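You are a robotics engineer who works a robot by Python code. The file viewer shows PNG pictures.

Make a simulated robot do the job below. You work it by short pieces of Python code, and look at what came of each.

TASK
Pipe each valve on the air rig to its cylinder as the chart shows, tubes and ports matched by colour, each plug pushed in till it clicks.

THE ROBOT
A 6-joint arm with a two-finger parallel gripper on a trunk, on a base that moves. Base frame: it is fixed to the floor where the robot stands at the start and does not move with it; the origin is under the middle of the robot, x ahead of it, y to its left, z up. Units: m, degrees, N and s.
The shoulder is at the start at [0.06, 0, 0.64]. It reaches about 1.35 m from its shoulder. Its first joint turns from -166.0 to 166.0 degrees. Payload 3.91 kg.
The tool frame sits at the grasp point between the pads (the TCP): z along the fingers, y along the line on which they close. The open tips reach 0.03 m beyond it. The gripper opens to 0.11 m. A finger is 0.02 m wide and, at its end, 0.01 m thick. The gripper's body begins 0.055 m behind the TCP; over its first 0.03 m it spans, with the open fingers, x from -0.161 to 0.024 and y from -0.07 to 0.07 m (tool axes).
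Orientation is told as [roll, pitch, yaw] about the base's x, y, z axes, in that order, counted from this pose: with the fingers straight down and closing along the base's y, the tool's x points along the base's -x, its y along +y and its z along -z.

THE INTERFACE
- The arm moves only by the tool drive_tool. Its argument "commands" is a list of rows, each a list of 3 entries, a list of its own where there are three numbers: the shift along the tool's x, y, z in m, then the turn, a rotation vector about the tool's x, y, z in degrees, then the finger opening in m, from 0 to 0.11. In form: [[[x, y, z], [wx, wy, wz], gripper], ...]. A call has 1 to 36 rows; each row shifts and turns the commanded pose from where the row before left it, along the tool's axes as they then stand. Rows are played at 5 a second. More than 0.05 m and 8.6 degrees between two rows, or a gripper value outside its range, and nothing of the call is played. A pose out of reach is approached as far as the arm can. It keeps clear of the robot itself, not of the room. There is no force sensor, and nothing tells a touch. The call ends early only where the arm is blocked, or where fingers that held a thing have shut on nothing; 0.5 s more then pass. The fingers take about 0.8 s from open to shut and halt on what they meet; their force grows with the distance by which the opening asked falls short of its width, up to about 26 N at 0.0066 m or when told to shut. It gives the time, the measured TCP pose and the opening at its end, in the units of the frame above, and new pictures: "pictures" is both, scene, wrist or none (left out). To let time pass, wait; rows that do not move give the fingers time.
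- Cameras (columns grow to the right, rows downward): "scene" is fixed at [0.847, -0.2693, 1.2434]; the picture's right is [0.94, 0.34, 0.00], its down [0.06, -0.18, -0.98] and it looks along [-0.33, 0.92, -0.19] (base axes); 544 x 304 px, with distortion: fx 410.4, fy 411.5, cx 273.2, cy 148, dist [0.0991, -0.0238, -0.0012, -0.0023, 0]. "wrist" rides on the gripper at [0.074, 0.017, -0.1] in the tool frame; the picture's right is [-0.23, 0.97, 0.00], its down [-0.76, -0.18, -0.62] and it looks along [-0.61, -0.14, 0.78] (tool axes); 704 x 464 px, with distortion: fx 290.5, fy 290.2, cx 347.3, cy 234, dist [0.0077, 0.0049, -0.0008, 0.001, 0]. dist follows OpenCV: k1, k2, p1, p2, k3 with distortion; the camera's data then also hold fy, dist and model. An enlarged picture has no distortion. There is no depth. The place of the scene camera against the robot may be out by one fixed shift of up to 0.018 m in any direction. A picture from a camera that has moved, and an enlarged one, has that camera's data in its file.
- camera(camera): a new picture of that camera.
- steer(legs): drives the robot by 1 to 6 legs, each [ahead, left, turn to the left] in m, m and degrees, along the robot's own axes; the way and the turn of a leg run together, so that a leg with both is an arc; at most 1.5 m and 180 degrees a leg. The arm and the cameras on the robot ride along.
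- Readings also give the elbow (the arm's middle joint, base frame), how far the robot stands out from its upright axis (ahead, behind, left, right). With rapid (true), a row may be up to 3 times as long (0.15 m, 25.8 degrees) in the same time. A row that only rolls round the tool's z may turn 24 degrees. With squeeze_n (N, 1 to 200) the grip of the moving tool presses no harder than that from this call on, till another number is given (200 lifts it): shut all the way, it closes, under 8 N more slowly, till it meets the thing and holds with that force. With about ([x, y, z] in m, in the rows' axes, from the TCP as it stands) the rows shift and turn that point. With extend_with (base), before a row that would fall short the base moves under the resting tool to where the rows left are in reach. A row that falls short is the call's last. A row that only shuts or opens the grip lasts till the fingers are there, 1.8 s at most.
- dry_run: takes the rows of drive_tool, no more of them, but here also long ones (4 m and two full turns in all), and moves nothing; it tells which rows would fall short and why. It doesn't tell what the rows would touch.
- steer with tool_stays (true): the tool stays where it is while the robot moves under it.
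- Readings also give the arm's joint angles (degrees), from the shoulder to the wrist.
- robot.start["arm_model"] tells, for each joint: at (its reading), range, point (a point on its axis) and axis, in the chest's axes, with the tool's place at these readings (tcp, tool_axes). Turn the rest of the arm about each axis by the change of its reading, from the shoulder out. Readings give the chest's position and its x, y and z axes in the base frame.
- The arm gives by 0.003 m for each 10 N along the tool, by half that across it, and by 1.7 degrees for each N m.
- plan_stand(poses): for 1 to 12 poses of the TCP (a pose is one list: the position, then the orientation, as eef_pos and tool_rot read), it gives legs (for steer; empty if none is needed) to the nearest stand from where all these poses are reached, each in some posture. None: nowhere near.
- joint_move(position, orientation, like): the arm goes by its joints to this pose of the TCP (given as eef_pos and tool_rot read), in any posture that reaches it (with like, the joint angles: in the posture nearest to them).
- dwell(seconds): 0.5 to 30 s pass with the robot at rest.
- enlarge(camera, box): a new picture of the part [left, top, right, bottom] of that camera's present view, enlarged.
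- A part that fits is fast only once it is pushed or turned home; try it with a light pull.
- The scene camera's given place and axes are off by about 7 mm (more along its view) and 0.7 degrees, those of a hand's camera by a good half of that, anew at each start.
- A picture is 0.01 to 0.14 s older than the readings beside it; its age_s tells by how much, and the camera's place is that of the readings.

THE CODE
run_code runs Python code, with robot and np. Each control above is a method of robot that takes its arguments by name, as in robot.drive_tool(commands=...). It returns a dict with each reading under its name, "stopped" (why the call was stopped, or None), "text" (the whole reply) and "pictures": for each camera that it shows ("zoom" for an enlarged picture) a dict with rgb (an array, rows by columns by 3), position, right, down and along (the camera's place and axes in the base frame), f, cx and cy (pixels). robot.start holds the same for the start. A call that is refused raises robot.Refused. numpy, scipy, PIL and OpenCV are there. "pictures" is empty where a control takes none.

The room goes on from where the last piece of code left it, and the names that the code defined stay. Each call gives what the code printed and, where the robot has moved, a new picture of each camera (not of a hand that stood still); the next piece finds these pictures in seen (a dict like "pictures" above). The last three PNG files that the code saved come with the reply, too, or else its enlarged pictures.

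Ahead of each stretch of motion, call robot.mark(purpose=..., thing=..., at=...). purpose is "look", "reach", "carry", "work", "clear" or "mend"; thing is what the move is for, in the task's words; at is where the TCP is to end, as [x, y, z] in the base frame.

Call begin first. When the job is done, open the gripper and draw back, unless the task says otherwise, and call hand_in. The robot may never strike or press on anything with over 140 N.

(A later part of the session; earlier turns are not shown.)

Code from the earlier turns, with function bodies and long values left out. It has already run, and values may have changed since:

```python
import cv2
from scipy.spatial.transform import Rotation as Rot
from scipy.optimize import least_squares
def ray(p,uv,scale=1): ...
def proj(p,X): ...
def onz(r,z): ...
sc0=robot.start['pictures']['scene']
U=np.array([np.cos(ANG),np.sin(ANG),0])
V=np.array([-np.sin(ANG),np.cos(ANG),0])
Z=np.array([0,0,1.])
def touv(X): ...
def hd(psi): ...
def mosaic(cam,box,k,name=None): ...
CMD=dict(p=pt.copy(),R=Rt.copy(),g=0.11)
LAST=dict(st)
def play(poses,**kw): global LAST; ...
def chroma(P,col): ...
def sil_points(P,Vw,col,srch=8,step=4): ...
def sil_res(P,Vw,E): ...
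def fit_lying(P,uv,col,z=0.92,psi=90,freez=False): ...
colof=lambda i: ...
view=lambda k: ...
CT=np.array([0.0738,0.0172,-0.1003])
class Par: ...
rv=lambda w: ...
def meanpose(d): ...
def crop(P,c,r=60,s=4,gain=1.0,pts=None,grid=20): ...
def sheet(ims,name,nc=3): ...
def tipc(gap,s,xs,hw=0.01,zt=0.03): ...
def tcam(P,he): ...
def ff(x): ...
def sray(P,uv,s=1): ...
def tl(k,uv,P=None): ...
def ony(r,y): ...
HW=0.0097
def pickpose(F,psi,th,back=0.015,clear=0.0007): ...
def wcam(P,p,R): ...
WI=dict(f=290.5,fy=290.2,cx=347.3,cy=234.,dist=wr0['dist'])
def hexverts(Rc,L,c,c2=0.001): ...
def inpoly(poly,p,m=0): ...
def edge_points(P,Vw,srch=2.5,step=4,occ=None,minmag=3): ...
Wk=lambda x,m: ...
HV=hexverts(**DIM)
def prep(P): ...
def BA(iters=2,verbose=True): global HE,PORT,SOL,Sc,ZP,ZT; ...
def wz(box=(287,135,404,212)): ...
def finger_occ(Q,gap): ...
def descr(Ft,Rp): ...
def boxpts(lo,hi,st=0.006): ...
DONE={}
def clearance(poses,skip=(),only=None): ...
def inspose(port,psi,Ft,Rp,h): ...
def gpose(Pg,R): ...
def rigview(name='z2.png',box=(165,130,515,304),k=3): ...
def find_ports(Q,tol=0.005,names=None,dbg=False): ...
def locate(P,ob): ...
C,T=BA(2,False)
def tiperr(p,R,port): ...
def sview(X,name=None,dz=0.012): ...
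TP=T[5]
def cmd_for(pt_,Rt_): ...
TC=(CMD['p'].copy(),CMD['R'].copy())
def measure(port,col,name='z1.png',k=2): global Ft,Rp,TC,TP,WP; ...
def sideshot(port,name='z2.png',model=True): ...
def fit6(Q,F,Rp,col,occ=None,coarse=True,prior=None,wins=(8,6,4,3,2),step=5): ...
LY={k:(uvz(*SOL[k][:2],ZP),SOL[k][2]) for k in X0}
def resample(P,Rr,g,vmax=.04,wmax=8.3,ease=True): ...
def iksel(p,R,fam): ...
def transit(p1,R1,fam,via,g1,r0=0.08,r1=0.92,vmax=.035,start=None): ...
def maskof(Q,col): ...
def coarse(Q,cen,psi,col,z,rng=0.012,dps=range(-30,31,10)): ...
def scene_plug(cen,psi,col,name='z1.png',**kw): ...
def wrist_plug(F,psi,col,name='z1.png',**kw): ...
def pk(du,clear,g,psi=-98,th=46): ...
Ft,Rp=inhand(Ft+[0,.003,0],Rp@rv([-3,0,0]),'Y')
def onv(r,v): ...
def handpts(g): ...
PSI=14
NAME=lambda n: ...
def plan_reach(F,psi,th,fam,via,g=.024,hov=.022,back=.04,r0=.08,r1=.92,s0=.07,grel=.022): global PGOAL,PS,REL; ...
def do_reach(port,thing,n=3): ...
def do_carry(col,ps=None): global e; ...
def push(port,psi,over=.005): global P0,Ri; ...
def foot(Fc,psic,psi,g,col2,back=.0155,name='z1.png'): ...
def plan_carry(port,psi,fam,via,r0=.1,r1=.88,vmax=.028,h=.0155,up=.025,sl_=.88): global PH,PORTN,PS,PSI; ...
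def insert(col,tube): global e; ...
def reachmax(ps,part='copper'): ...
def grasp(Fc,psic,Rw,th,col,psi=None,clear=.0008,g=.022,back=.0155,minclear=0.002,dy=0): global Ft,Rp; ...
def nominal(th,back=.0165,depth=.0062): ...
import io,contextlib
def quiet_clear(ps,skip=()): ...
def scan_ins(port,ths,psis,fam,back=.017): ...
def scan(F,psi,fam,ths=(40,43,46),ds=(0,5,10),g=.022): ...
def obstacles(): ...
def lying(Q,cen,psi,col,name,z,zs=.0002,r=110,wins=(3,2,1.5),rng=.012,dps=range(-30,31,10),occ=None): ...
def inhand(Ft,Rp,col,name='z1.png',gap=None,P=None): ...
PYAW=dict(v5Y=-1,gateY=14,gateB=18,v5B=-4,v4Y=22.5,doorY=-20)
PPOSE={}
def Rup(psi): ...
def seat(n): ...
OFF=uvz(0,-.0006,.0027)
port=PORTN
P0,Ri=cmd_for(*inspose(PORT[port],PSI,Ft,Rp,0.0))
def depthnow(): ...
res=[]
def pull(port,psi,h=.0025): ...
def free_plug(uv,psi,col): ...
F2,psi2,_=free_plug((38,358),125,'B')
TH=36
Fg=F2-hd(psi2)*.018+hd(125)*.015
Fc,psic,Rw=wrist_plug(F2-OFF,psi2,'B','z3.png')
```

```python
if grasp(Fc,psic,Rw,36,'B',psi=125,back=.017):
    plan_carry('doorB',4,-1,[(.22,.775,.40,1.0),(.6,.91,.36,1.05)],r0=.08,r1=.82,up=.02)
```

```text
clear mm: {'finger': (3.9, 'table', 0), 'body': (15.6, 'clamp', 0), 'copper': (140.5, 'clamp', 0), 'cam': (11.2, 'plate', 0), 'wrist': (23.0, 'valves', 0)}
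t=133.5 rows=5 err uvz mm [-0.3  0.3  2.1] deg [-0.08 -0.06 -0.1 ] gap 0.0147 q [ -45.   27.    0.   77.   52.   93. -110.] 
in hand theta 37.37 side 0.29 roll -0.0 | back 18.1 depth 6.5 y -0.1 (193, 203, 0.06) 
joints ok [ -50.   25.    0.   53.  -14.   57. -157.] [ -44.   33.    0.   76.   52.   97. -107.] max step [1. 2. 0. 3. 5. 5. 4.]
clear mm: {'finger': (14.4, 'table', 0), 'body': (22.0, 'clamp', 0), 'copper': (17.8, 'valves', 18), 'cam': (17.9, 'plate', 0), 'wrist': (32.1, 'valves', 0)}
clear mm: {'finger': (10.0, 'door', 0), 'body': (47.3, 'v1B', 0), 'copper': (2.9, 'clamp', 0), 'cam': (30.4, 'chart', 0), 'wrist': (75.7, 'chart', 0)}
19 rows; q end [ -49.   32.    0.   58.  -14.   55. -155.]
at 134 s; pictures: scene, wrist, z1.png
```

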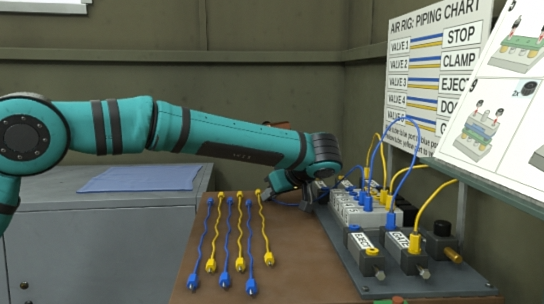

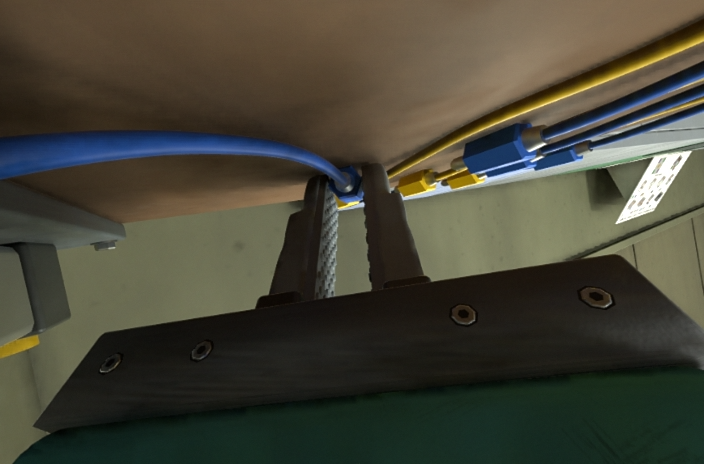

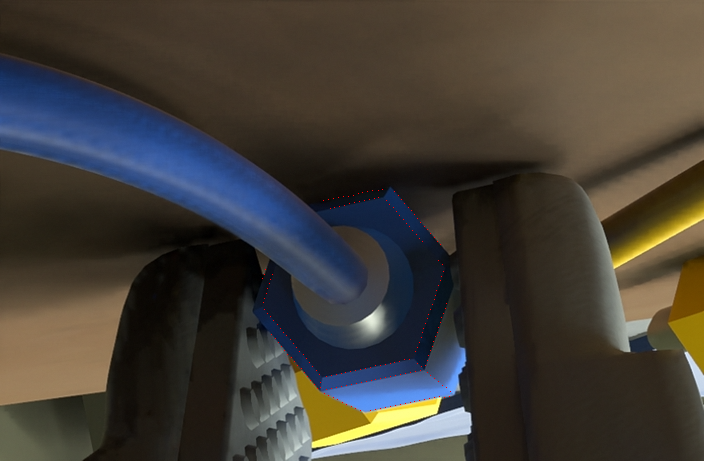

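```python
for s_ in (4,7,10,12,14):
    p,R=inspose(PORT['doorB'],s_,Ft,Rp,0);print(s_,np.round(iksel(p,R,-1))[3:],quiet_clear([(p,R,.02)],['doorB']),end=' ');clearance([(p,R,.02)],['doorB'])
```

```text
4 [  58.  -14.   55. -155.] finger:10(door) copper:3(clamp) clear mm: {'finger': (10.0, 'door', 0), 'body': (47.3, 'v1B', 0), 'copper': (2.9, 'clamp', 0), 'cam': (30.4, 'chart', 0), 'wrist': (75.7, 'chart', 0)}
7 [  58.  -12.   54. -160.] finger:10(door) copper:4(clamp) clear mm: {'finger': (10.0, 'door', 0), 'body': (45.2, 'v1B', 0), 'copper': (3.6, 'clamp', 0), 'cam': (29.7, 'chart', 0), 'wrist': (75.2, 'chart', 0)}
10 [  58.  -10.   53. -164.] finger:10(door) copper:7(clamp) clear mm: {'finger': (10.0, 'door', 0), 'body': (43.5, 'v1B', 0), 'copper': (7.1, 'clamp', 0), 'cam': (29.0, 'chart', 0), 'wrist': (74.3, 'chart', 0)}
12 [  59.   -8.   53. -167.] finger:10(door) copper:7(clamp) clear mm: {'finger': (10.0, 'door', 0), 'body': (42.7, 'v1B', 0), 'copper': (7.4, 'clamp', 0), 'cam': (27.9, 'chart', 0), 'wrist': (73.5, 'chart', 0)}
14 [  59.   -6.   53. -169.] finger:10(door) copper:7(valves) clear mm: {'finger': (10.0, 'door', 0), 'body': (42.1, 'v1B', 0), 'copper': (6.6, 'valves', 0), 'cam': (26.6, 'chart', 0), 'wrist': (72.8, 'chart', 0)}
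at 134 s; pictures: none, as the robot has not moved
```

```python
plan_carry('doorB',11,-1,[(.22,.775,.40,1.0),(.6,.91,.36,1.05)],r0=.08,r1=.82,up=.02)
do_carry('B')
```

```text
joints ok [ -49.   25.    0.   54.   -9.   55. -166.] [ -44.   32.    0.   75.   52.   97. -107.] max step [0. 2. 0. 3. 5. 5. 5.]
clear mm: {'finger': (14.6, 'table', 0), 'body': (22.2, 'clamp', 0), 'copper': (12.4, 'valves', 18), 'cam': (18.1, 'plate', 0), 'wrist': (32.4, 'valves', 0)}
clear mm: {'finger': (10.0, 'door', 0), 'body': (43.1, 'v1B', 0), 'copper': (7.3, 'clamp', 0), 'cam': (28.5, 'chart', 0), 'wrist': (73.9, 'chart', 0)}
19 rows; q end [ -48.   32.    0.   59.   -9.   53. -165.]
t=138.1 rows=19 err uvz mm [-0.6  1.   2.2] deg [-0.04 -0.04 -0.02] gap 0.0147 q [ -48.   31.    0.   57.   -9.   55. -165.] 
in hand theta 37.74 side -0.04 roll 0.3 | back 18.1 depth 6.5 y -0.1 (210, 212, 0.07) 
ports [] maxres None | vs reading [0. 0. 0.] [0. 0. 0.] | vs cmd [-0.9  0.4  2.4] [ 0.01 -0.07 -0.06]
tip-port mm [-1.04  1.08  3.3 ] tilt [-0.36  0.25]
at 138 s; pictures: scene, wrist, z1.png, z2.png, z3.png
```

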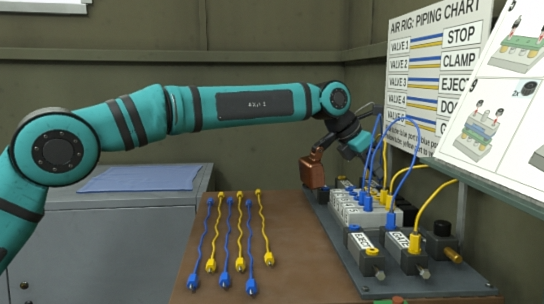

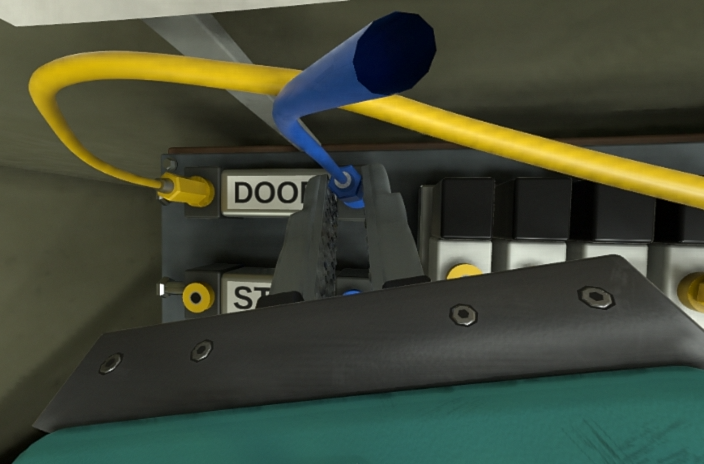

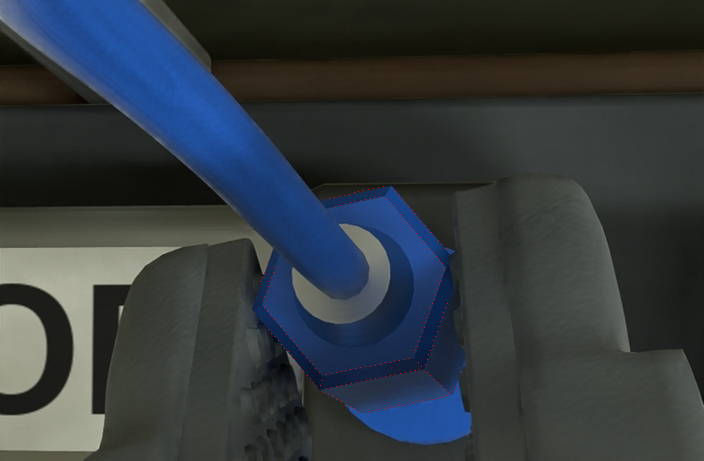

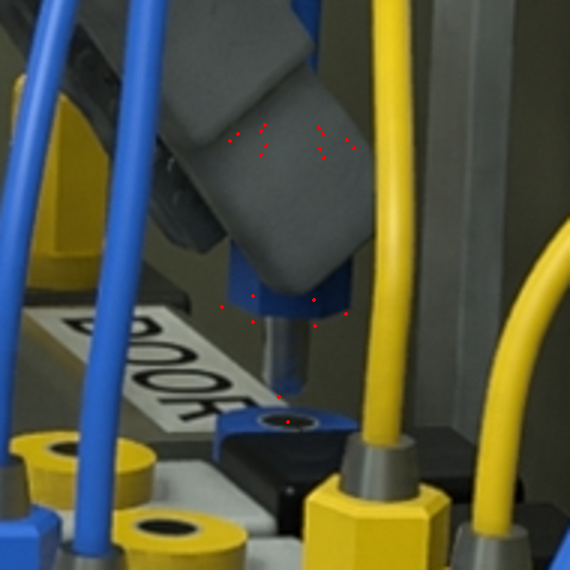

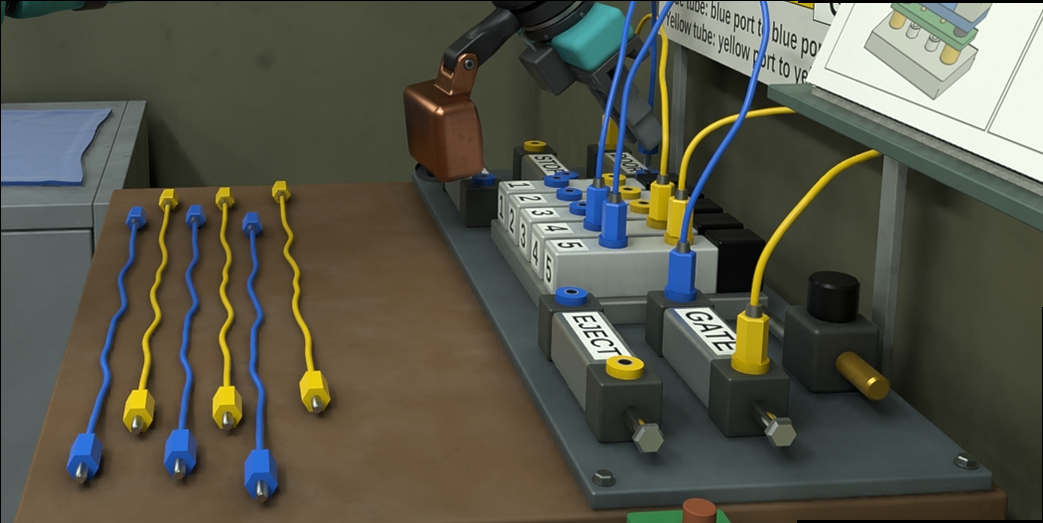

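```python
def ringV(n,r,N=40,h=.005):
    an=np.linspace(0,2*np.pi,N,endpoint=False);ci=np.outer(np.cos(an),U)+np.outer(np.sin(an),V);return np.r_[PORT[n]+ci*r,PORT[n]+ci*r-Z*h]
Qc=dict(C[5]);rr=[]
for n in ('v1Y','v2Y','v2B'):
    chroma(Qc,n[-1]);x=np.array([.0095,.005])
    for it in range(2):
        E=sil_points(Qc,ringV(n,x[0],24,x[1]),n[-1],6,2);x=least_squares(lambda x:sil_res(Qc,ringV(n,x[0],24,x[1]),E),x,loss='cauchy',f_scale=.5,x_scale=1e-3).x
    print(n,x*1e3);rr.append(x)
RC=np.mean(rr,0)[0]*0.997
rob=lambda r,s: np.sign(r)*s*np.sqrt(np.log1p((r/s)**2))
def locate2(P,Pz,port):
    p0,R0_=meanpose(dict(r=LAST,w=P));R0_=Rot.from_matrix([R0_,CMD['R']]).mean(weights=[2,1]).as_matrix();prep(P)
    ob=find_ports(wcam(P,p0,R0_));ob.pop(port,None);ns=list(ob);X=np.array([PORT[n] for n in ns]).reshape(-1,3);Y=np.array([ob[n] for n in ns]).reshape(-1,2)
    pose=lambda x:(p0+x[:3],rv(x[3:])@R0_);chroma(Pz,port[-1]);Vr=ringV(port,RC)
    Qt=tcam(Pz,HE);gap=LAST['finger_gap'];hull=lambda X_:cv2.convexHull(proj(Qt,X_).astype(np.float32))
    blk=[hull(Ft+HV@Rp.T)]+[hull(boxpts([-HW,gap/2-.0002,-.03],[HW,gap/2+.012,ZT],.1)*[1,s,1]) for s in (1,-1)]
    Er=np.zeros((0,4));Ep={}
    def f(x):
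        tp=pose(x);Q=wcam(P,*tp);r=[rob((proj(Q,X)-Y).ravel(),.7)/.35,x/np.array([.0008]*3+[.12]*3)]
        if len(Er): r.append(rob(sil_res(wcam(Pz,*tp),Vr,Er),sc_*2)/3)
        for n,E in Ep.items(): r.append(rob(sil_res(Q,PV[n],E),sc_)/2)
        return np.concatenate(r)
    PV={n:(PPOSE[n][0]+HV@PPOSE[n][1].T if n in PPOSE and abs(PPOSE[n][0][2]-PORT[n][2])<.0007 else PORT[n]-Z*.0003+HV@Rup(PYAW[n]).T) for n in DONE if n!=port}
    x=np.zeros(6);sc_=1;x=least_squares(f,x,x_scale=[1e-3]*3+[.1]*3).x
    for w,sc_ in ((6,2),(3,1),(2,.5)) if len(ns)<2 else ((2,.5),):
        tp=pose(x);E=sil_points(wcam(Pz,*tp),Vr,port[-1],w*4,5);Er=np.array([e_ for e_ in E if not any(inpoly(b,e_[2:],6) for b in blk)]).reshape(-1,4)
        Q=wcam(P,*tp);fo=finger_occ(tcam(P,HE),gap);Ep={}
        def occ(Xw):
            Xt=tp[1].T@(Xw-tp[0]);o=CT+HE[:3];return fo(Xt) or (o+(Xt-o)*(-.056-o[2])/(Xt[2]-o[2]))[0]<.024
        for n in PV:
            if ((PV[n]-Q['position'])@Q['along']).min()>.04:
                E=edge_points(Q,PV[n],w,3,occ)
                if len(E)>15: Ep[n]=E
        x=least_squares(f,x,x_scale=[1e-3]*3+[.1]*3).x
    p,R=pose(x);rr=sil_res(wcam(Pz,p,R),Vr,Er) if len(Er) else [0]
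    print('ports',len(ns),'plugs',{n:(len(E),round(float(np.median(abs(sil_res(wcam(P,p,R),PV[n],E)))),2)) for n,E in Ep.items()},'rim',len(Er),round(float(np.median(np.abs(rr))),1),'| vs cmd',np.round(touv(p-CMD['p'])*1e3,1))
    return p,R
def measure(port,col,name='z1.png'):
    global Ft,Rp,TP,TC,WP
    Pz=wz();Ft,Rp=inhand(Ft,Rp,col,name,P=Pz);WP=mosaic('wrist',(0,20,704,340),2)
    TP=locate2(WP,Pz,port);TC=(CMD['p'].copy(),CMD['R'].copy());return tiperr(*TP,port)
e=measure('doorB','B');sideshot('doorB')
```

```text
v1Y [9.2732 5.5547]
v2Y [9.2799 5.4764]
v2B [9.3089 5.6361]
in hand theta 37.74 side -0.04 roll 0.3 | back 18.1 depth 6.5 y -0.1 (210, 212, 0.07) 
ports 1 plugs {'doorY': (92, 0.31)} rim 15 1.0 | vs cmd [0.  0.  2.4]
tip-port mm [-0.11  0.76  3.33] tilt [-0.36  0.26]
at 138 s; pictures: z1.png, z2.png
```

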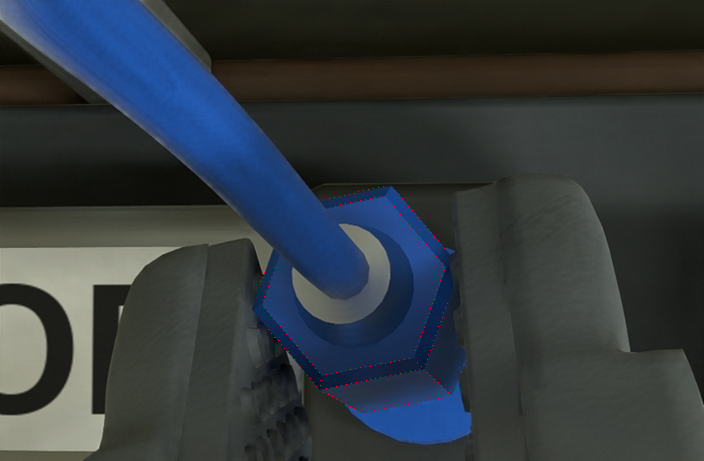

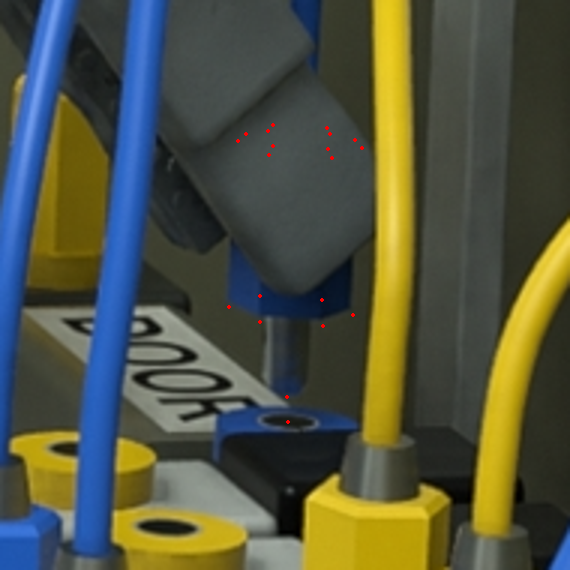

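```python
def qmeasure(port,col):
    with contextlib.redirect_stdout(io.StringIO()): return measure(port,col)
def insert(col,tube,steps=(-.0065,)):
    global e,P0,Ri
    port=PORTN
    if np.linalg.norm(e[:2])>.0016:
        p,R=cmd_for(*inspose(PORT[port],PSI,Ft,Rp,0.014));play([(p,R,0)]);e=measure(port,col)
        if np.linalg.norm(e[:2])>.0013: sideshot(port);print('still off');return False
    P0,Ri=cmd_for(*inspose(PORT[port],PSI,Ft,Rp,0.0));at=lambda h:(P0+Z*h+hd(PSI)*np.interp(h,[-.007,.003],[.0014,0]),Ri,0)
    robot.mark(purpose='work',thing='push plug into '+NAME(port)+' till it clicks',at=P0.tolist());pre=[.0125,.008,.003,-.0015]
    for h in steps:
        r=play([at(x) for x in pre+[h]]);pre=[];e=qmeasure(port,col);print('  cmd %.1f tip'%(h*1e3),np.round(touv(e)*1e3,2),descr(Ft,Rp))
        if r['stopped'] or e[2]>-.005: break
    if e[2]>-.0116: sideshot(port);print('NOT HOME');return False
    z0=e[2];pull(port,PSI);e=measure(port,col);sideshot(port)
    if e[2]>z0+.0007: print('CAME OUT?');return False
    DONE[port]=tube;PYAW[port]=PSI-np.degrees(np.arcsin(Rp[1,0]));print('seated and holds');return True
insert('B',7,(-.003,-.004,-.007))
```

```text
t=139.4 rows=5 err uvz mm [-2.  -0.3  7.3] deg [ 0.27 -0.79 -0.13] gap 0.0147 q [ -48.   31.    0.   60.   -9.   52. -165.] 
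  cmd -3.0 tip [ 0.3   0.1  -8.84] theta 38.14 side -0.04 roll 0.3 | back 18.1 depth 6.5 y -0.1
t=139.7 rows=1 err uvz mm [-2.  -0.2  8.1] deg [ 0.18 -0.71  0.01] gap 0.0147 q [ -48.   31.    0.   60.   -9.   52. -165.] 
  cmd -4.0 tip [ 0.11  0.08 -9.17] theta 38.13 side -0.04 roll 0.4 | back 18.1 depth 6.5 y -0.1
t=140.3 rows=1 err uvz mm [-1.8  0.6  8. ] deg [ 0.14 -0.51  0.21] gap 0.0147 q [ -48.   31.    0.   60.   -9.   52. -165.] 
  cmd -7.0 tip [  0.33   0.09 -13.07] theta 38.14 side -0.05 roll 0.3 | back 18.1 depth 6.5 y -0.1
t=140.8 rows=1 err uvz mm [ 0.7  1.  -1.2] deg [0.   0.17 0.01] gap 0.0147 q [ -48.   31.    0.   59.   -9.   53. -165.] 
in hand theta 38.15 side -0.03 roll 0.4 | back 18.1 depth 6.5 y -0.1 (208, 209, 0.06) 
ports 1 plugs {'doorY': (116, 0.33)} rim 25 0.5 | vs cmd [ 1.3  0.3 -1.2]
tip-port mm [  0.26   0.13 -13.17] tilt [-0.62 -0.13]
seated and holds
at 141 s; pictures: scene, wrist, z1.png, z2.png
```

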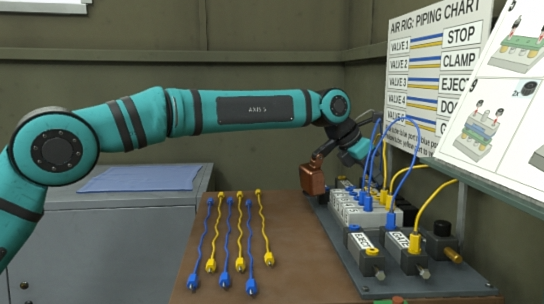

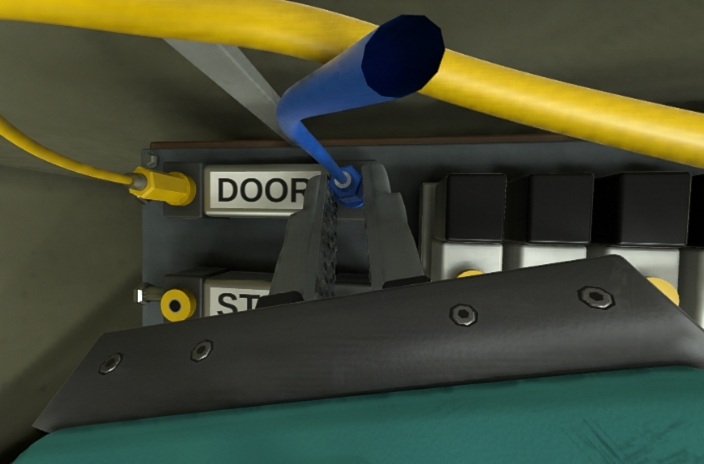

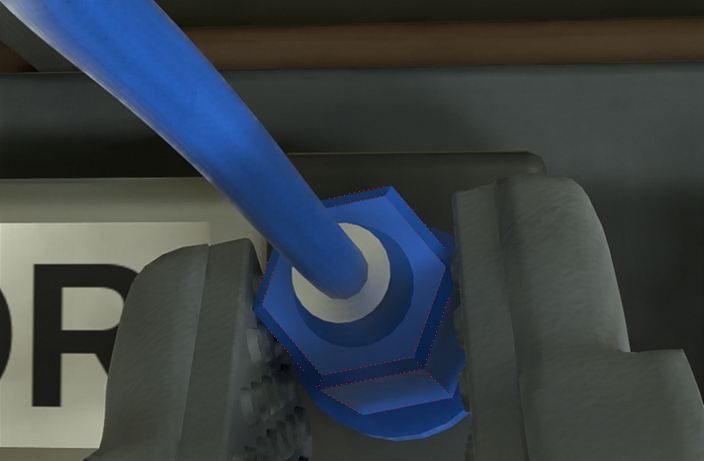

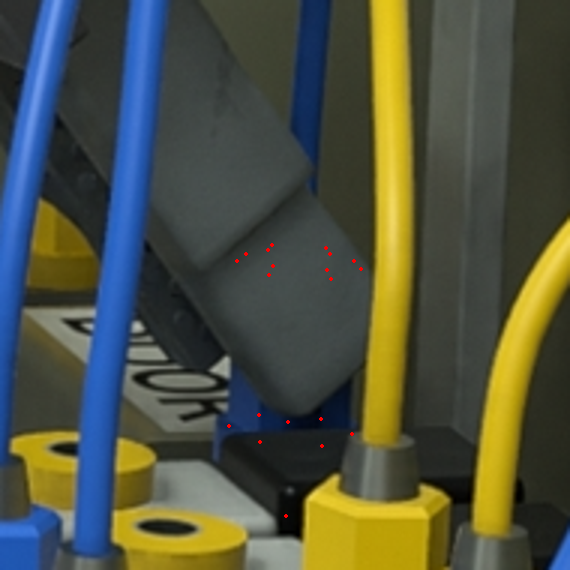

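```python
F2,psi2=LY.pop((6,'n'));TH=38
plan_reach(F2,psi2,TH,1,[(.3,.82,.34,1.07),(.6,.725,.2,1.05),(.9,.724,.075,.975)],g=.022,grel=.022,back=.045,s0=.08,r0=.14);reachmax(PS)
do_reach('doorB','yellow tube, near plug')
Fc,psic,Rw=wrist_plug(F2-OFF,psi2,'Y','z3.png');rigview(box=(200,90,515,304));foot(Fc,psic,psic,.022,'B')
```

```text
joints ok [ -57.   11.    0.   59.  -47.   54. -165.] [-47.  31.   0.  93.  -9.  99. 118.] max step [ 1.  3.  0.  4.  2.  2. 10.]
clear mm: {'finger': (5.8, 'doorB', 0), 'body': (56.8, 'v1B', 0), 'copper': (19.1, 'valves', 0), 'cam': (37.7, 'chart', 0), 'wrist': (82.1, 'table', 38)}
clear mm: {'finger': (0.5, 'table', 0), 'body': (43.8, 'table', 0), 'copper': (147.4, 'plug4n', 0), 'cam': (15.8, 'table', 0), 'wrist': (60.1, 'table', 0)}
39 rows; every row is in reach
copper max u at [0.8803 0.2247 1.1589]
t=142.6 rows=5 err uvz mm [-1.6  0.7  2.7] deg [-0.17 -0.17  0.13] gap 0.0217 q [ -49.   24.    0.   65.  -10.   54. -164.] 
t=150.4 rows=36 err uvz mm [-1.1 -1.1  2.1] deg [-0.21 -0.37  0.04] gap 0.0217 q [-47.  14.   0.  93. -47.  96. 118.] 
plug [0.725  0.0558 0.92  ] psi -90.8 pitch -0.1 roll -0.4 (359, 359, 0.09) tries 1
h -0.005 a -0.003 [(np.float64(-33.0), np.float64(-33.0)), (np.float64(-31.5), np.float64(-30.0))]
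h -0.005 a 0.003 [(np.float64(-33.0), np.float64(-33.0)), (np.float64(-31.5), np.float64(-30.0))]
h -0.003 a -0.003 [(np.float64(-31.0), np.float64(-31.0)), (np.float64(-29.5), np.float64(-28.0))]
h -0.003 a 0.003 [(np.float64(-31.5), np.float64(-31.5)), (np.float64(-30.0), np.float64(-28.5))]
at 150 s; pictures: scene, wrist, z3.png, z2.png, z1.png
```

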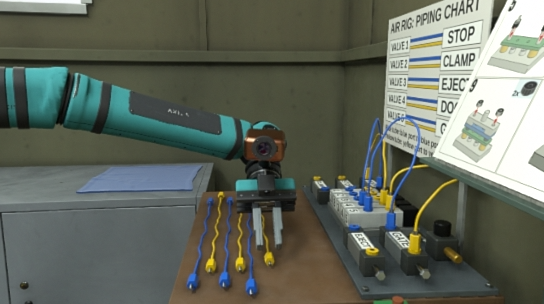

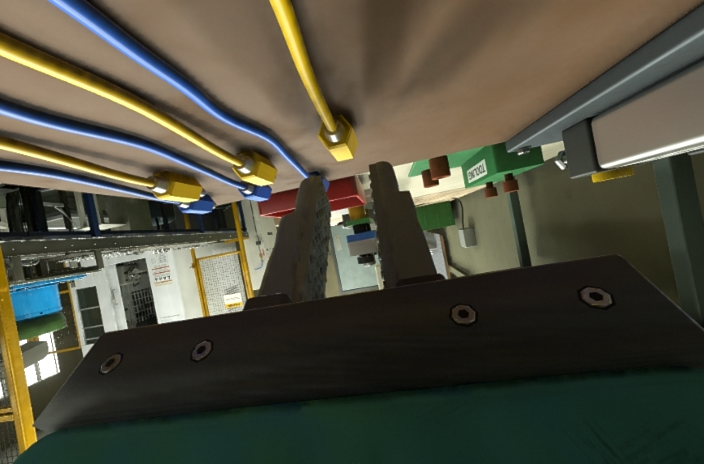

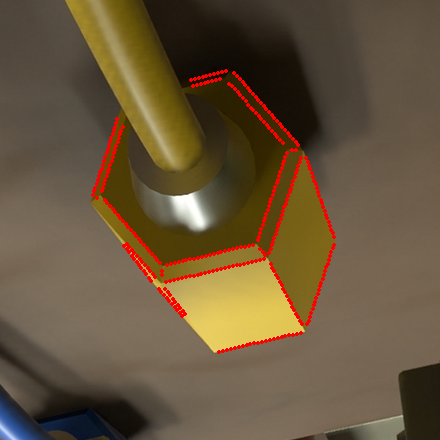

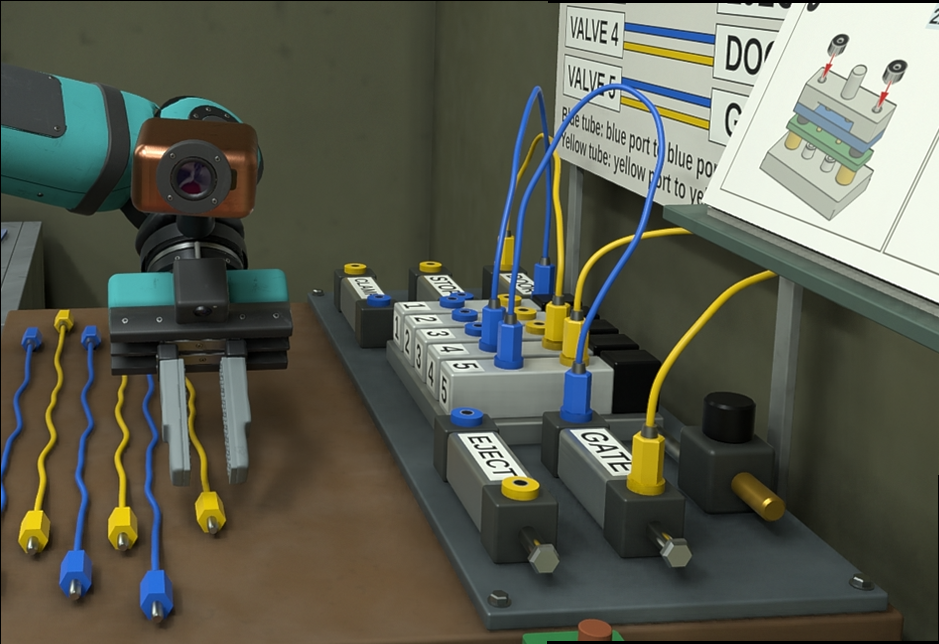

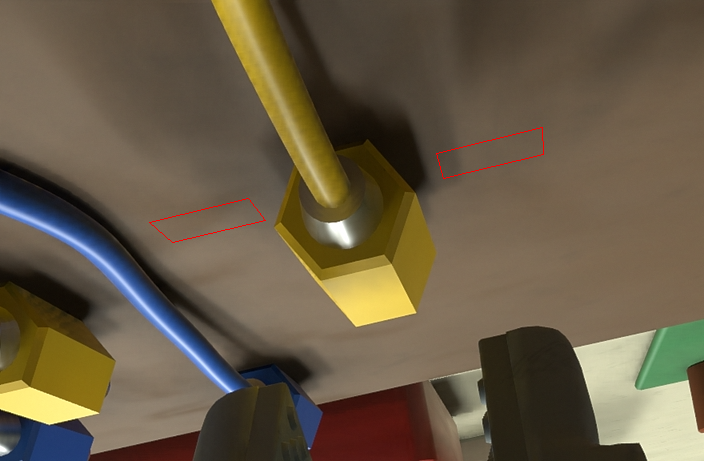

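```python
if grasp(Fc,psic,Rw,38,'Y',g=.022):
    plan_carry('v1Y',29,1,[(.22,.76,.09,1.0),(.5,.86,.215,1.05),(.74,.945,.29,1.045)],r0=.08,r1=.8,up=.02)
```

```text
clear mm: {'finger': (4.1, 'table', 0), 'body': (47.3, 'table', 0), 'copper': (150.9, 'plug4n', 0), 'cam': (19.4, 'table', 0), 'wrist': (63.6, 'table', 0)}
t=151.9 rows=5 err uvz mm [-1.  -0.4  1.3] deg [-0.2  -0.24  0.1 ] gap 0.0142 q [-47.  14.   0.  95. -47.  95. 119.] 
in hand theta 38.40 side -0.57 roll -0.2 | back 15.6 depth 6.5 y -0.1 (216, 217, 0.06) 
joints ok [-47.  15.   0.  66. -47.  50. 116.] [-43.  24.   0.  93.   9.  98. 166.] max step [1. 2. 0. 4. 5. 6. 5.]
clear mm: {'finger': (14.4, 'table', 0), 'body': (51.6, 'v4B', 18), 'copper': (37.2, 'valves', 18), 'cam': (29.7, 'table', 0), 'wrist': (73.9, 'table', 0)}
clear mm: {'finger': (4.4, 'v2Y', 0), 'body': (37.4, 'v4B', 0), 'copper': (33.3, 'valves', 0), 'cam': (69.5, 'chart', 0), 'wrist': (78.3, 'v4B', 0)}
19 rows; q end [-43.  24.   0.  71.   9.  48. 165.]
at 152 s; pictures: scene, wrist, z1.png
```

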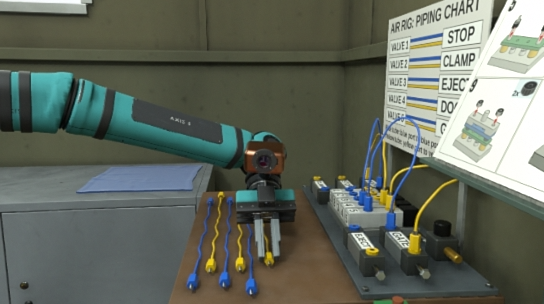

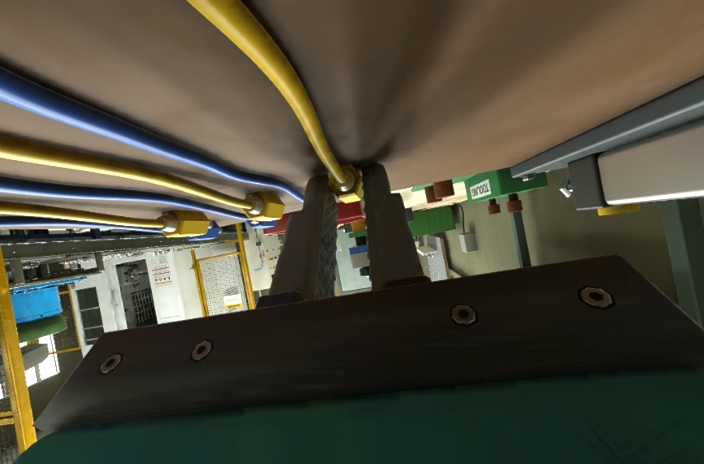

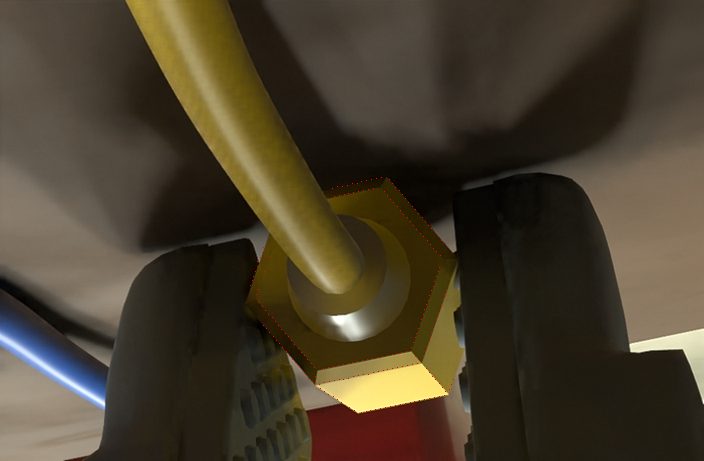

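```python
def rigview(name='z2.png',box=(180,90,515,304),k=3): return mosaic('scene',box,k,name)
do_carry('Y')
```

```text
t=156.2 rows=19 err uvz mm [-1.6 -0.6  3.4] deg [-0.17  0.02 -0.06] gap 0.0142 q [-43.  23.   0.  69.   8.  50. 165.] 
in hand theta 38.78 side 0.03 roll -0.5 | back 15.7 depth 6.4 y -0.1 (216, 218, 0.09) 
ports 6 plugs {'v4Y': (60, 1.34), 'doorY': (103, 0.17), 'doorB': (77, 0.44)} rim 13 1.8 | vs cmd [ 0.1 -0.5  3.1]
tip-port mm [ 0.08 -0.31  3.79] tilt [-0.13 -0.83]
at 156 s; pictures: scene, wrist, z1.png, z2.png, z3.png
```

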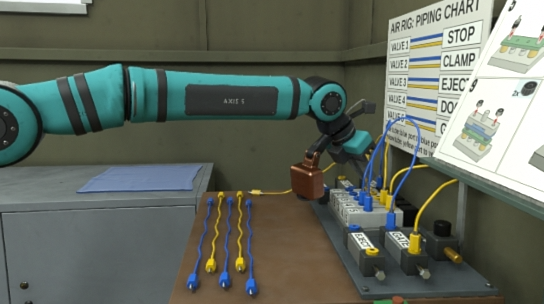

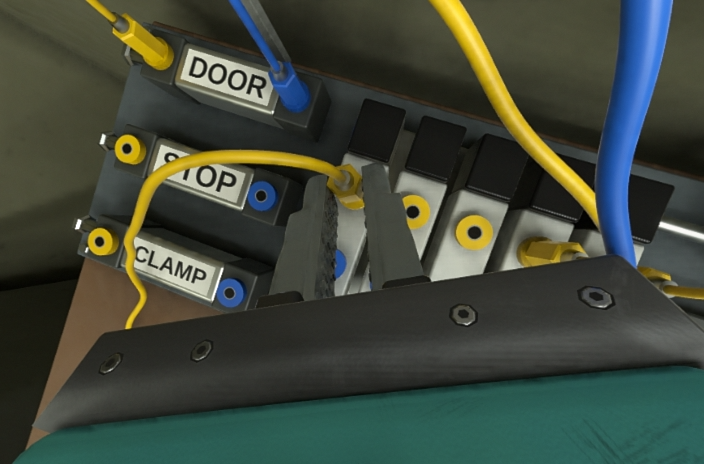

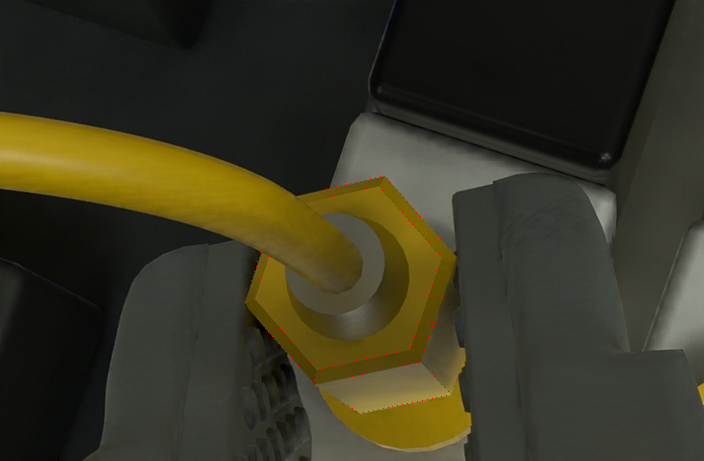

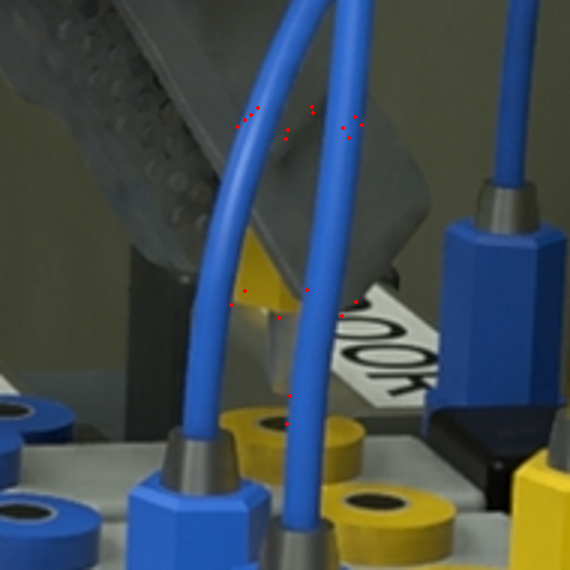

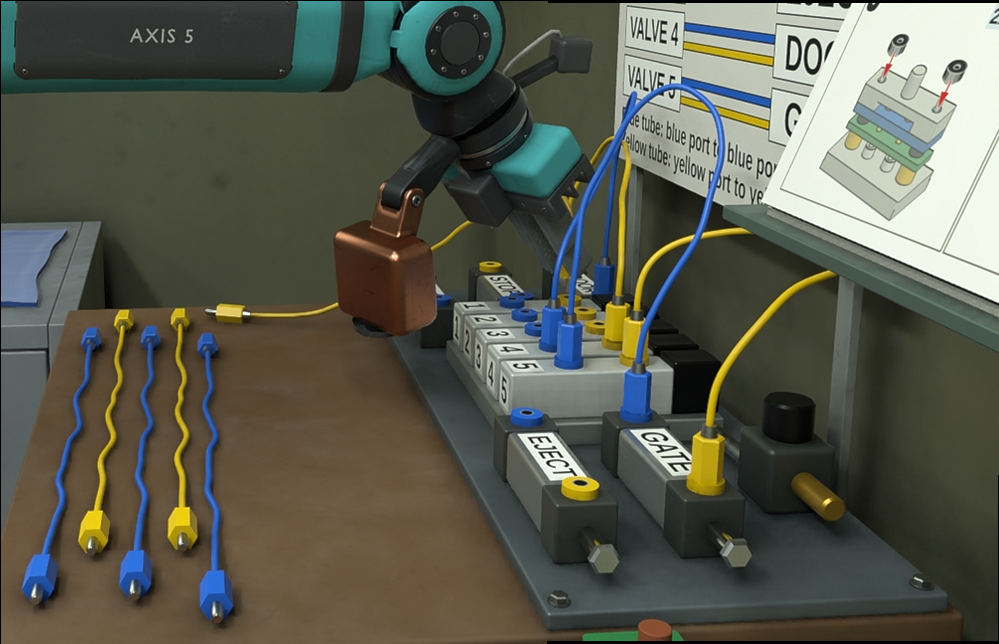

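```python
if insert('Y',6,(-.005,-.0075)):
    LY.pop((6,'f'));cen=onz(sray(sc0,(256.5,192.5)),ZP);F2,psi2,_=scene_plug(cen,155,'Y','z3.png');scan(F2,psi2,-1,ths=(43,46),ds=(10,15,20,25))
```

```text
t=157.8 rows=5 err uvz mm [-2.7 -0.5  7.2] deg [ 0.11 -0.72 -0.05] gap 0.0142 q [-42.  23.   0.  72.  10.  47. 164.] 
  cmd -5.0 tip [  0.12   0.07 -12.88] theta 38.79 side 0.06 roll -0.5 | back 15.6 depth 6.5 y -0.1
t=158.2 rows=1 err uvz mm [-3.2 -0.8  9.4] deg [ 0.2  -0.89  0.05] gap 0.0142 q [-42.  23.   0.  72.  10.  46. 164.] 
  cmd -7.5 tip [  0.16   0.11 -13.1 ] theta 38.76 side 0.03 roll -0.5 | back 15.6 depth 6.4 y -0.1
t=158.7 rows=1 err uvz mm [-0.9  0.4 -0.3] deg [-0.24 -0.11 -0.05] gap 0.0142 q [-42.  23.   0.  71.  10.  47. 164.] 
in hand theta 38.79 side 0.06 roll -0.5 | back 15.6 depth 6.5 y -0.1 (217, 218, 0.06) 
ports 6 plugs {'v4Y': (48, 1.59), 'doorY': (69, 0.28), 'doorB': (107, 0.45)} rim 10 2.2 | vs cmd [ 0.5 -0.1 -0.6]
tip-port mm [  0.06   0.05 -13.08] tilt [ 0.23 -0.03]
seated and holds
plug [0.7141 0.4734 0.9223] psi 163.1 pitch 1.3 roll -0.7 (65, 66, 0.1) tries 1
43 153 [  63.   39.  110. -121.] finger:1(table) cam:-3(clamp)
43 148 [  65.   41.  107. -118.] finger:1(table) cam:5(clamp)
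43 143 [  67.   42.  103. -115.] finger:1(table) cam:13(clamp)
43 138 [  70.   43.   99. -113.] finger:1(table) cam:22(plate)
46 153 [  63.   37.  109. -121.] finger:1(table) cam:-1(clamp)
46 148 [  65.   38.  105. -118.] finger:1(table) cam:7(clamp)
46 143 [  67.   39.  102. -115.] finger:1(table) cam:16(clamp)
46 138 [  70.   41.   98. -112.] finger:1(table)
at 159 s; pictures: scene, wrist, z1.png, z2.png, z3.png
```

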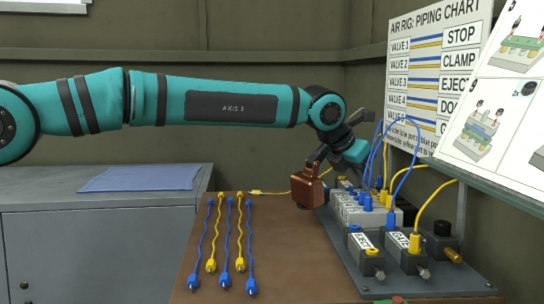

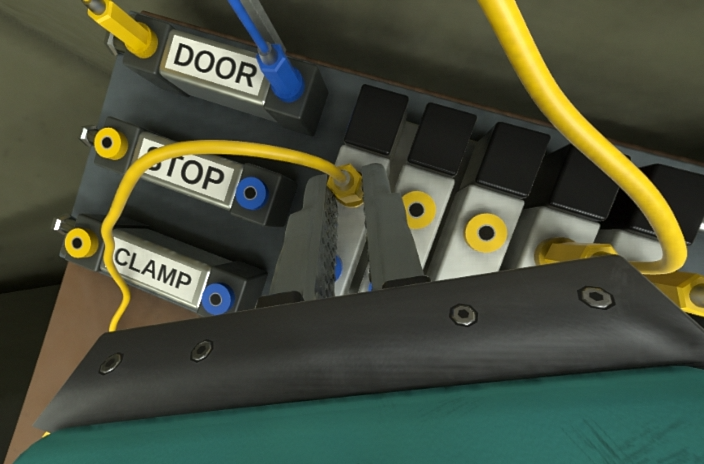

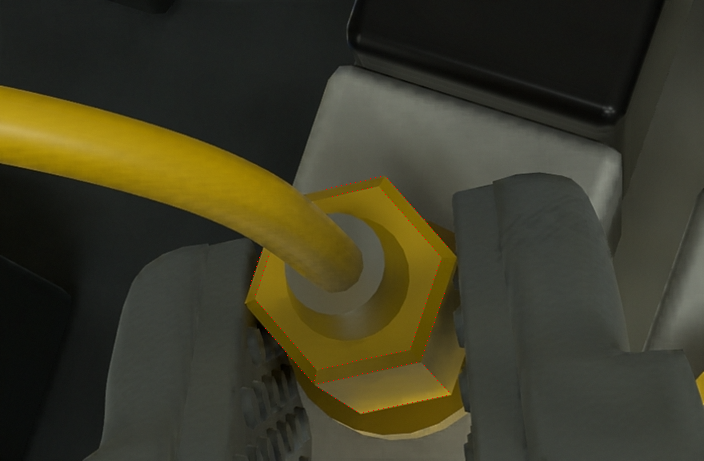

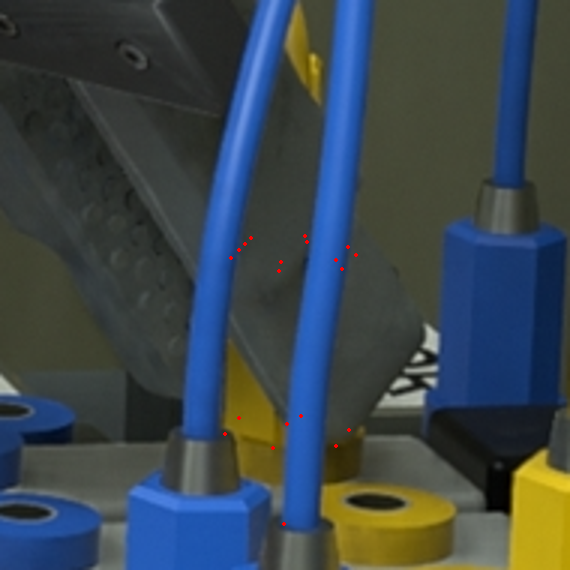

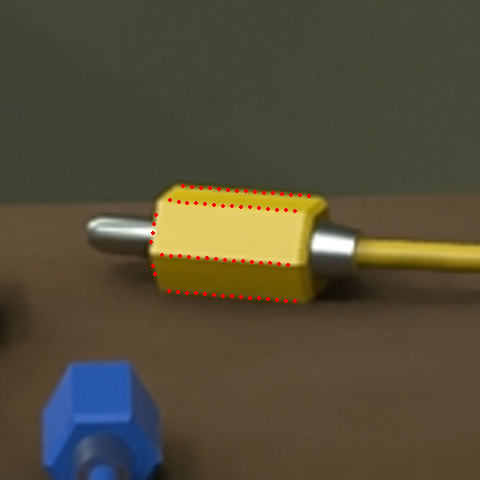

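```python
TH=43;Fg=F2-hd(psi2)*.0155+hd(146)*.015
plan_reach(Fg,146,TH,-1,[(.3,.80,.26,1.09),(.6,.69,.38,1.05),(.9,.72,.462,.98)],g=.029,grel=.021,back=.055,s0=.1,r0=.14);reachmax(PS);reachmax(PS[20:],'wrist')
```

```text
joints ok [ -51.    9.    0.   62.   10.   49. -116.] [-42.  32.   0.  79.  42. 109. 164.] max step [1. 3. 0. 2. 1. 3. 9.]
clear mm: {'finger': (3.2, 'v1Y', 0), 'body': (47.1, 'v4B', 0), 'copper': (42.5, 'valves', 0), 'cam': (11.2, 'clamp', 39), 'wrist': (61.0, 'clamp', 39)}
clear mm: {'finger': (0.6, 'table', 0), 'body': (36.2, 'clamp', 0), 'copper': (144.8, 'plug4f', 0), 'cam': (8.3, 'clamp', 0), 'wrist': (45.1, 'clamp', 0)}
40 rows; every row is in reach
copper max u at [0.8784 0.2835 1.1537]
wrist max u at [0.9369 0.3812 1.0965]
at 159 s; pictures: scene, wrist
```

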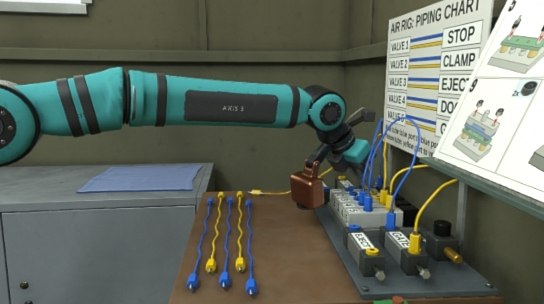

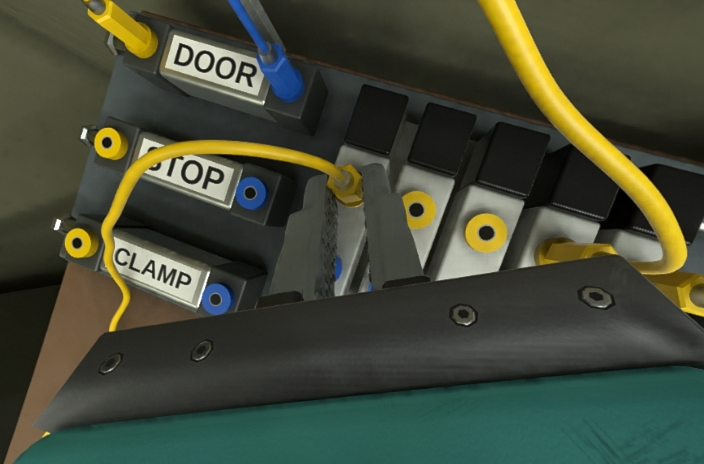

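```python
do_reach('v1Y','yellow tube, free plug',n=4)
Fc,psic,Rw=wrist_plug(F2-OFF,psi2,'Y');rigview();
```

```text
t=160.7 rows=6 err uvz mm [-1.3 -1.2  1.3] deg [ 0.15 -0.13  0.16] gap 0.0205 q [-42.  14.   0.  77.  10.  52. 160.] 
t=168.4 rows=36 err uvz mm [-0.5  0.4  3.1] deg [ 0.11 -0.08  0.35] gap 0.0285 q [ -52.   32.    0.   64.   42.  107. -116.] 
plug [0.715  0.4738 0.9193] psi 158.1 pitch 0.2 roll 0.2 (300, 303, 0.05) tries 1
at 168 s; pictures: scene, wrist, z1.png, z2.png
```

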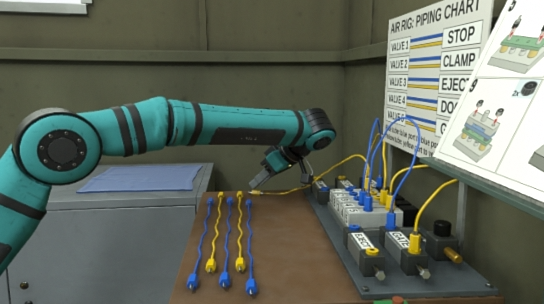

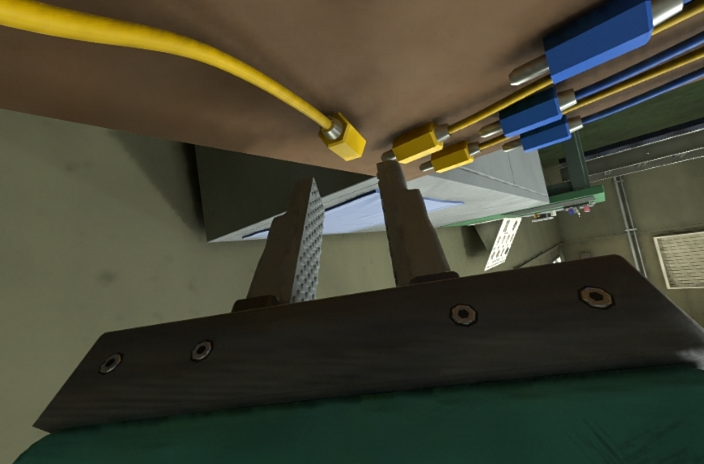

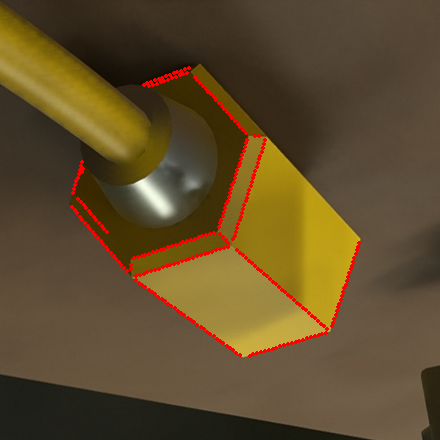

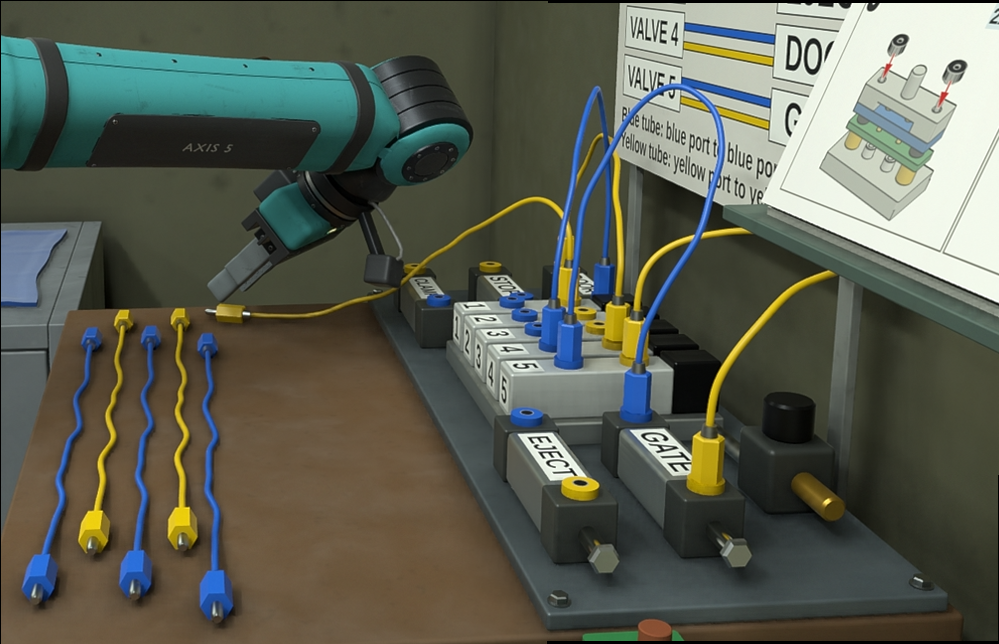

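```python
def held_ok():
    a=Rp[:,2];cor=np.array([HW,0,ZT]);return .012<LAST['finger_gap']<.016 and abs(a[1])<.06 and (cor-Ft)@np.array([a[2],0,-a[0]])>.0033 and .013<(Ft-cor)@a<.02
if grasp(Fc,psic,Rw,43,'Y',psi=146,g=.0285) and held_ok():
    plan_carry('stopY',-12,-1,[(.22,.75,.455,.99),(.6,.86,.45,1.045)],r0=.08,r1=.8,up=.02);reachmax(PS,'wrist');reachmax(PS[:12],'cam')
```

```text
clear mm: {'finger': (3.4, 'table', 0), 'body': (37.6, 'clamp', 0), 'copper': (147.6, 'plug4f', 0), 'cam': (7.8, 'clamp', 0), 'wrist': (46.6, 'clamp', 0)}
t=170.0 rows=5 err uvz mm [0.6 0.7 3.2] deg [0.11 0.05 0.33] gap 0.0146 q [ -51.   32.    0.   66.   41.  105. -117.] 
in hand theta 46.14 side -0.87 roll -1.4 | back 17.1 depth 7.3 y -0.1 (214, 218, 0.05) 
joints ok [ -61.   28.    0.   49.  -38.   60. -124.] [ -51.   32.    0.   65.   41.  108. -113.] max step [1. 2. 0. 4. 7. 6. 2.]
clear mm: {'finger': (13.4, 'table', 0), 'body': (43.3, 'clamp', 0), 'copper': (26.9, 'table', 17), 'cam': (7.0, 'clamp', 0), 'wrist': (52.9, 'clamp', 0)}
clear mm: {'finger': (6.6, 'stop', 0), 'body': (43.3, 'clamp', 0), 'copper': (11.4, 'table', 0), 'cam': (122.2, 'chart', 0), 'wrist': (85.9, 'clamp', 0)}
18 rows; q end [ -60.   32.    0.   61.  -39.   59. -121.]
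wrist max u at [0.9431 0.3727 1.1145]
cam max u at [0.8811 0.406  1.1991]
at 170 s; pictures: scene, wrist, z1.png
```

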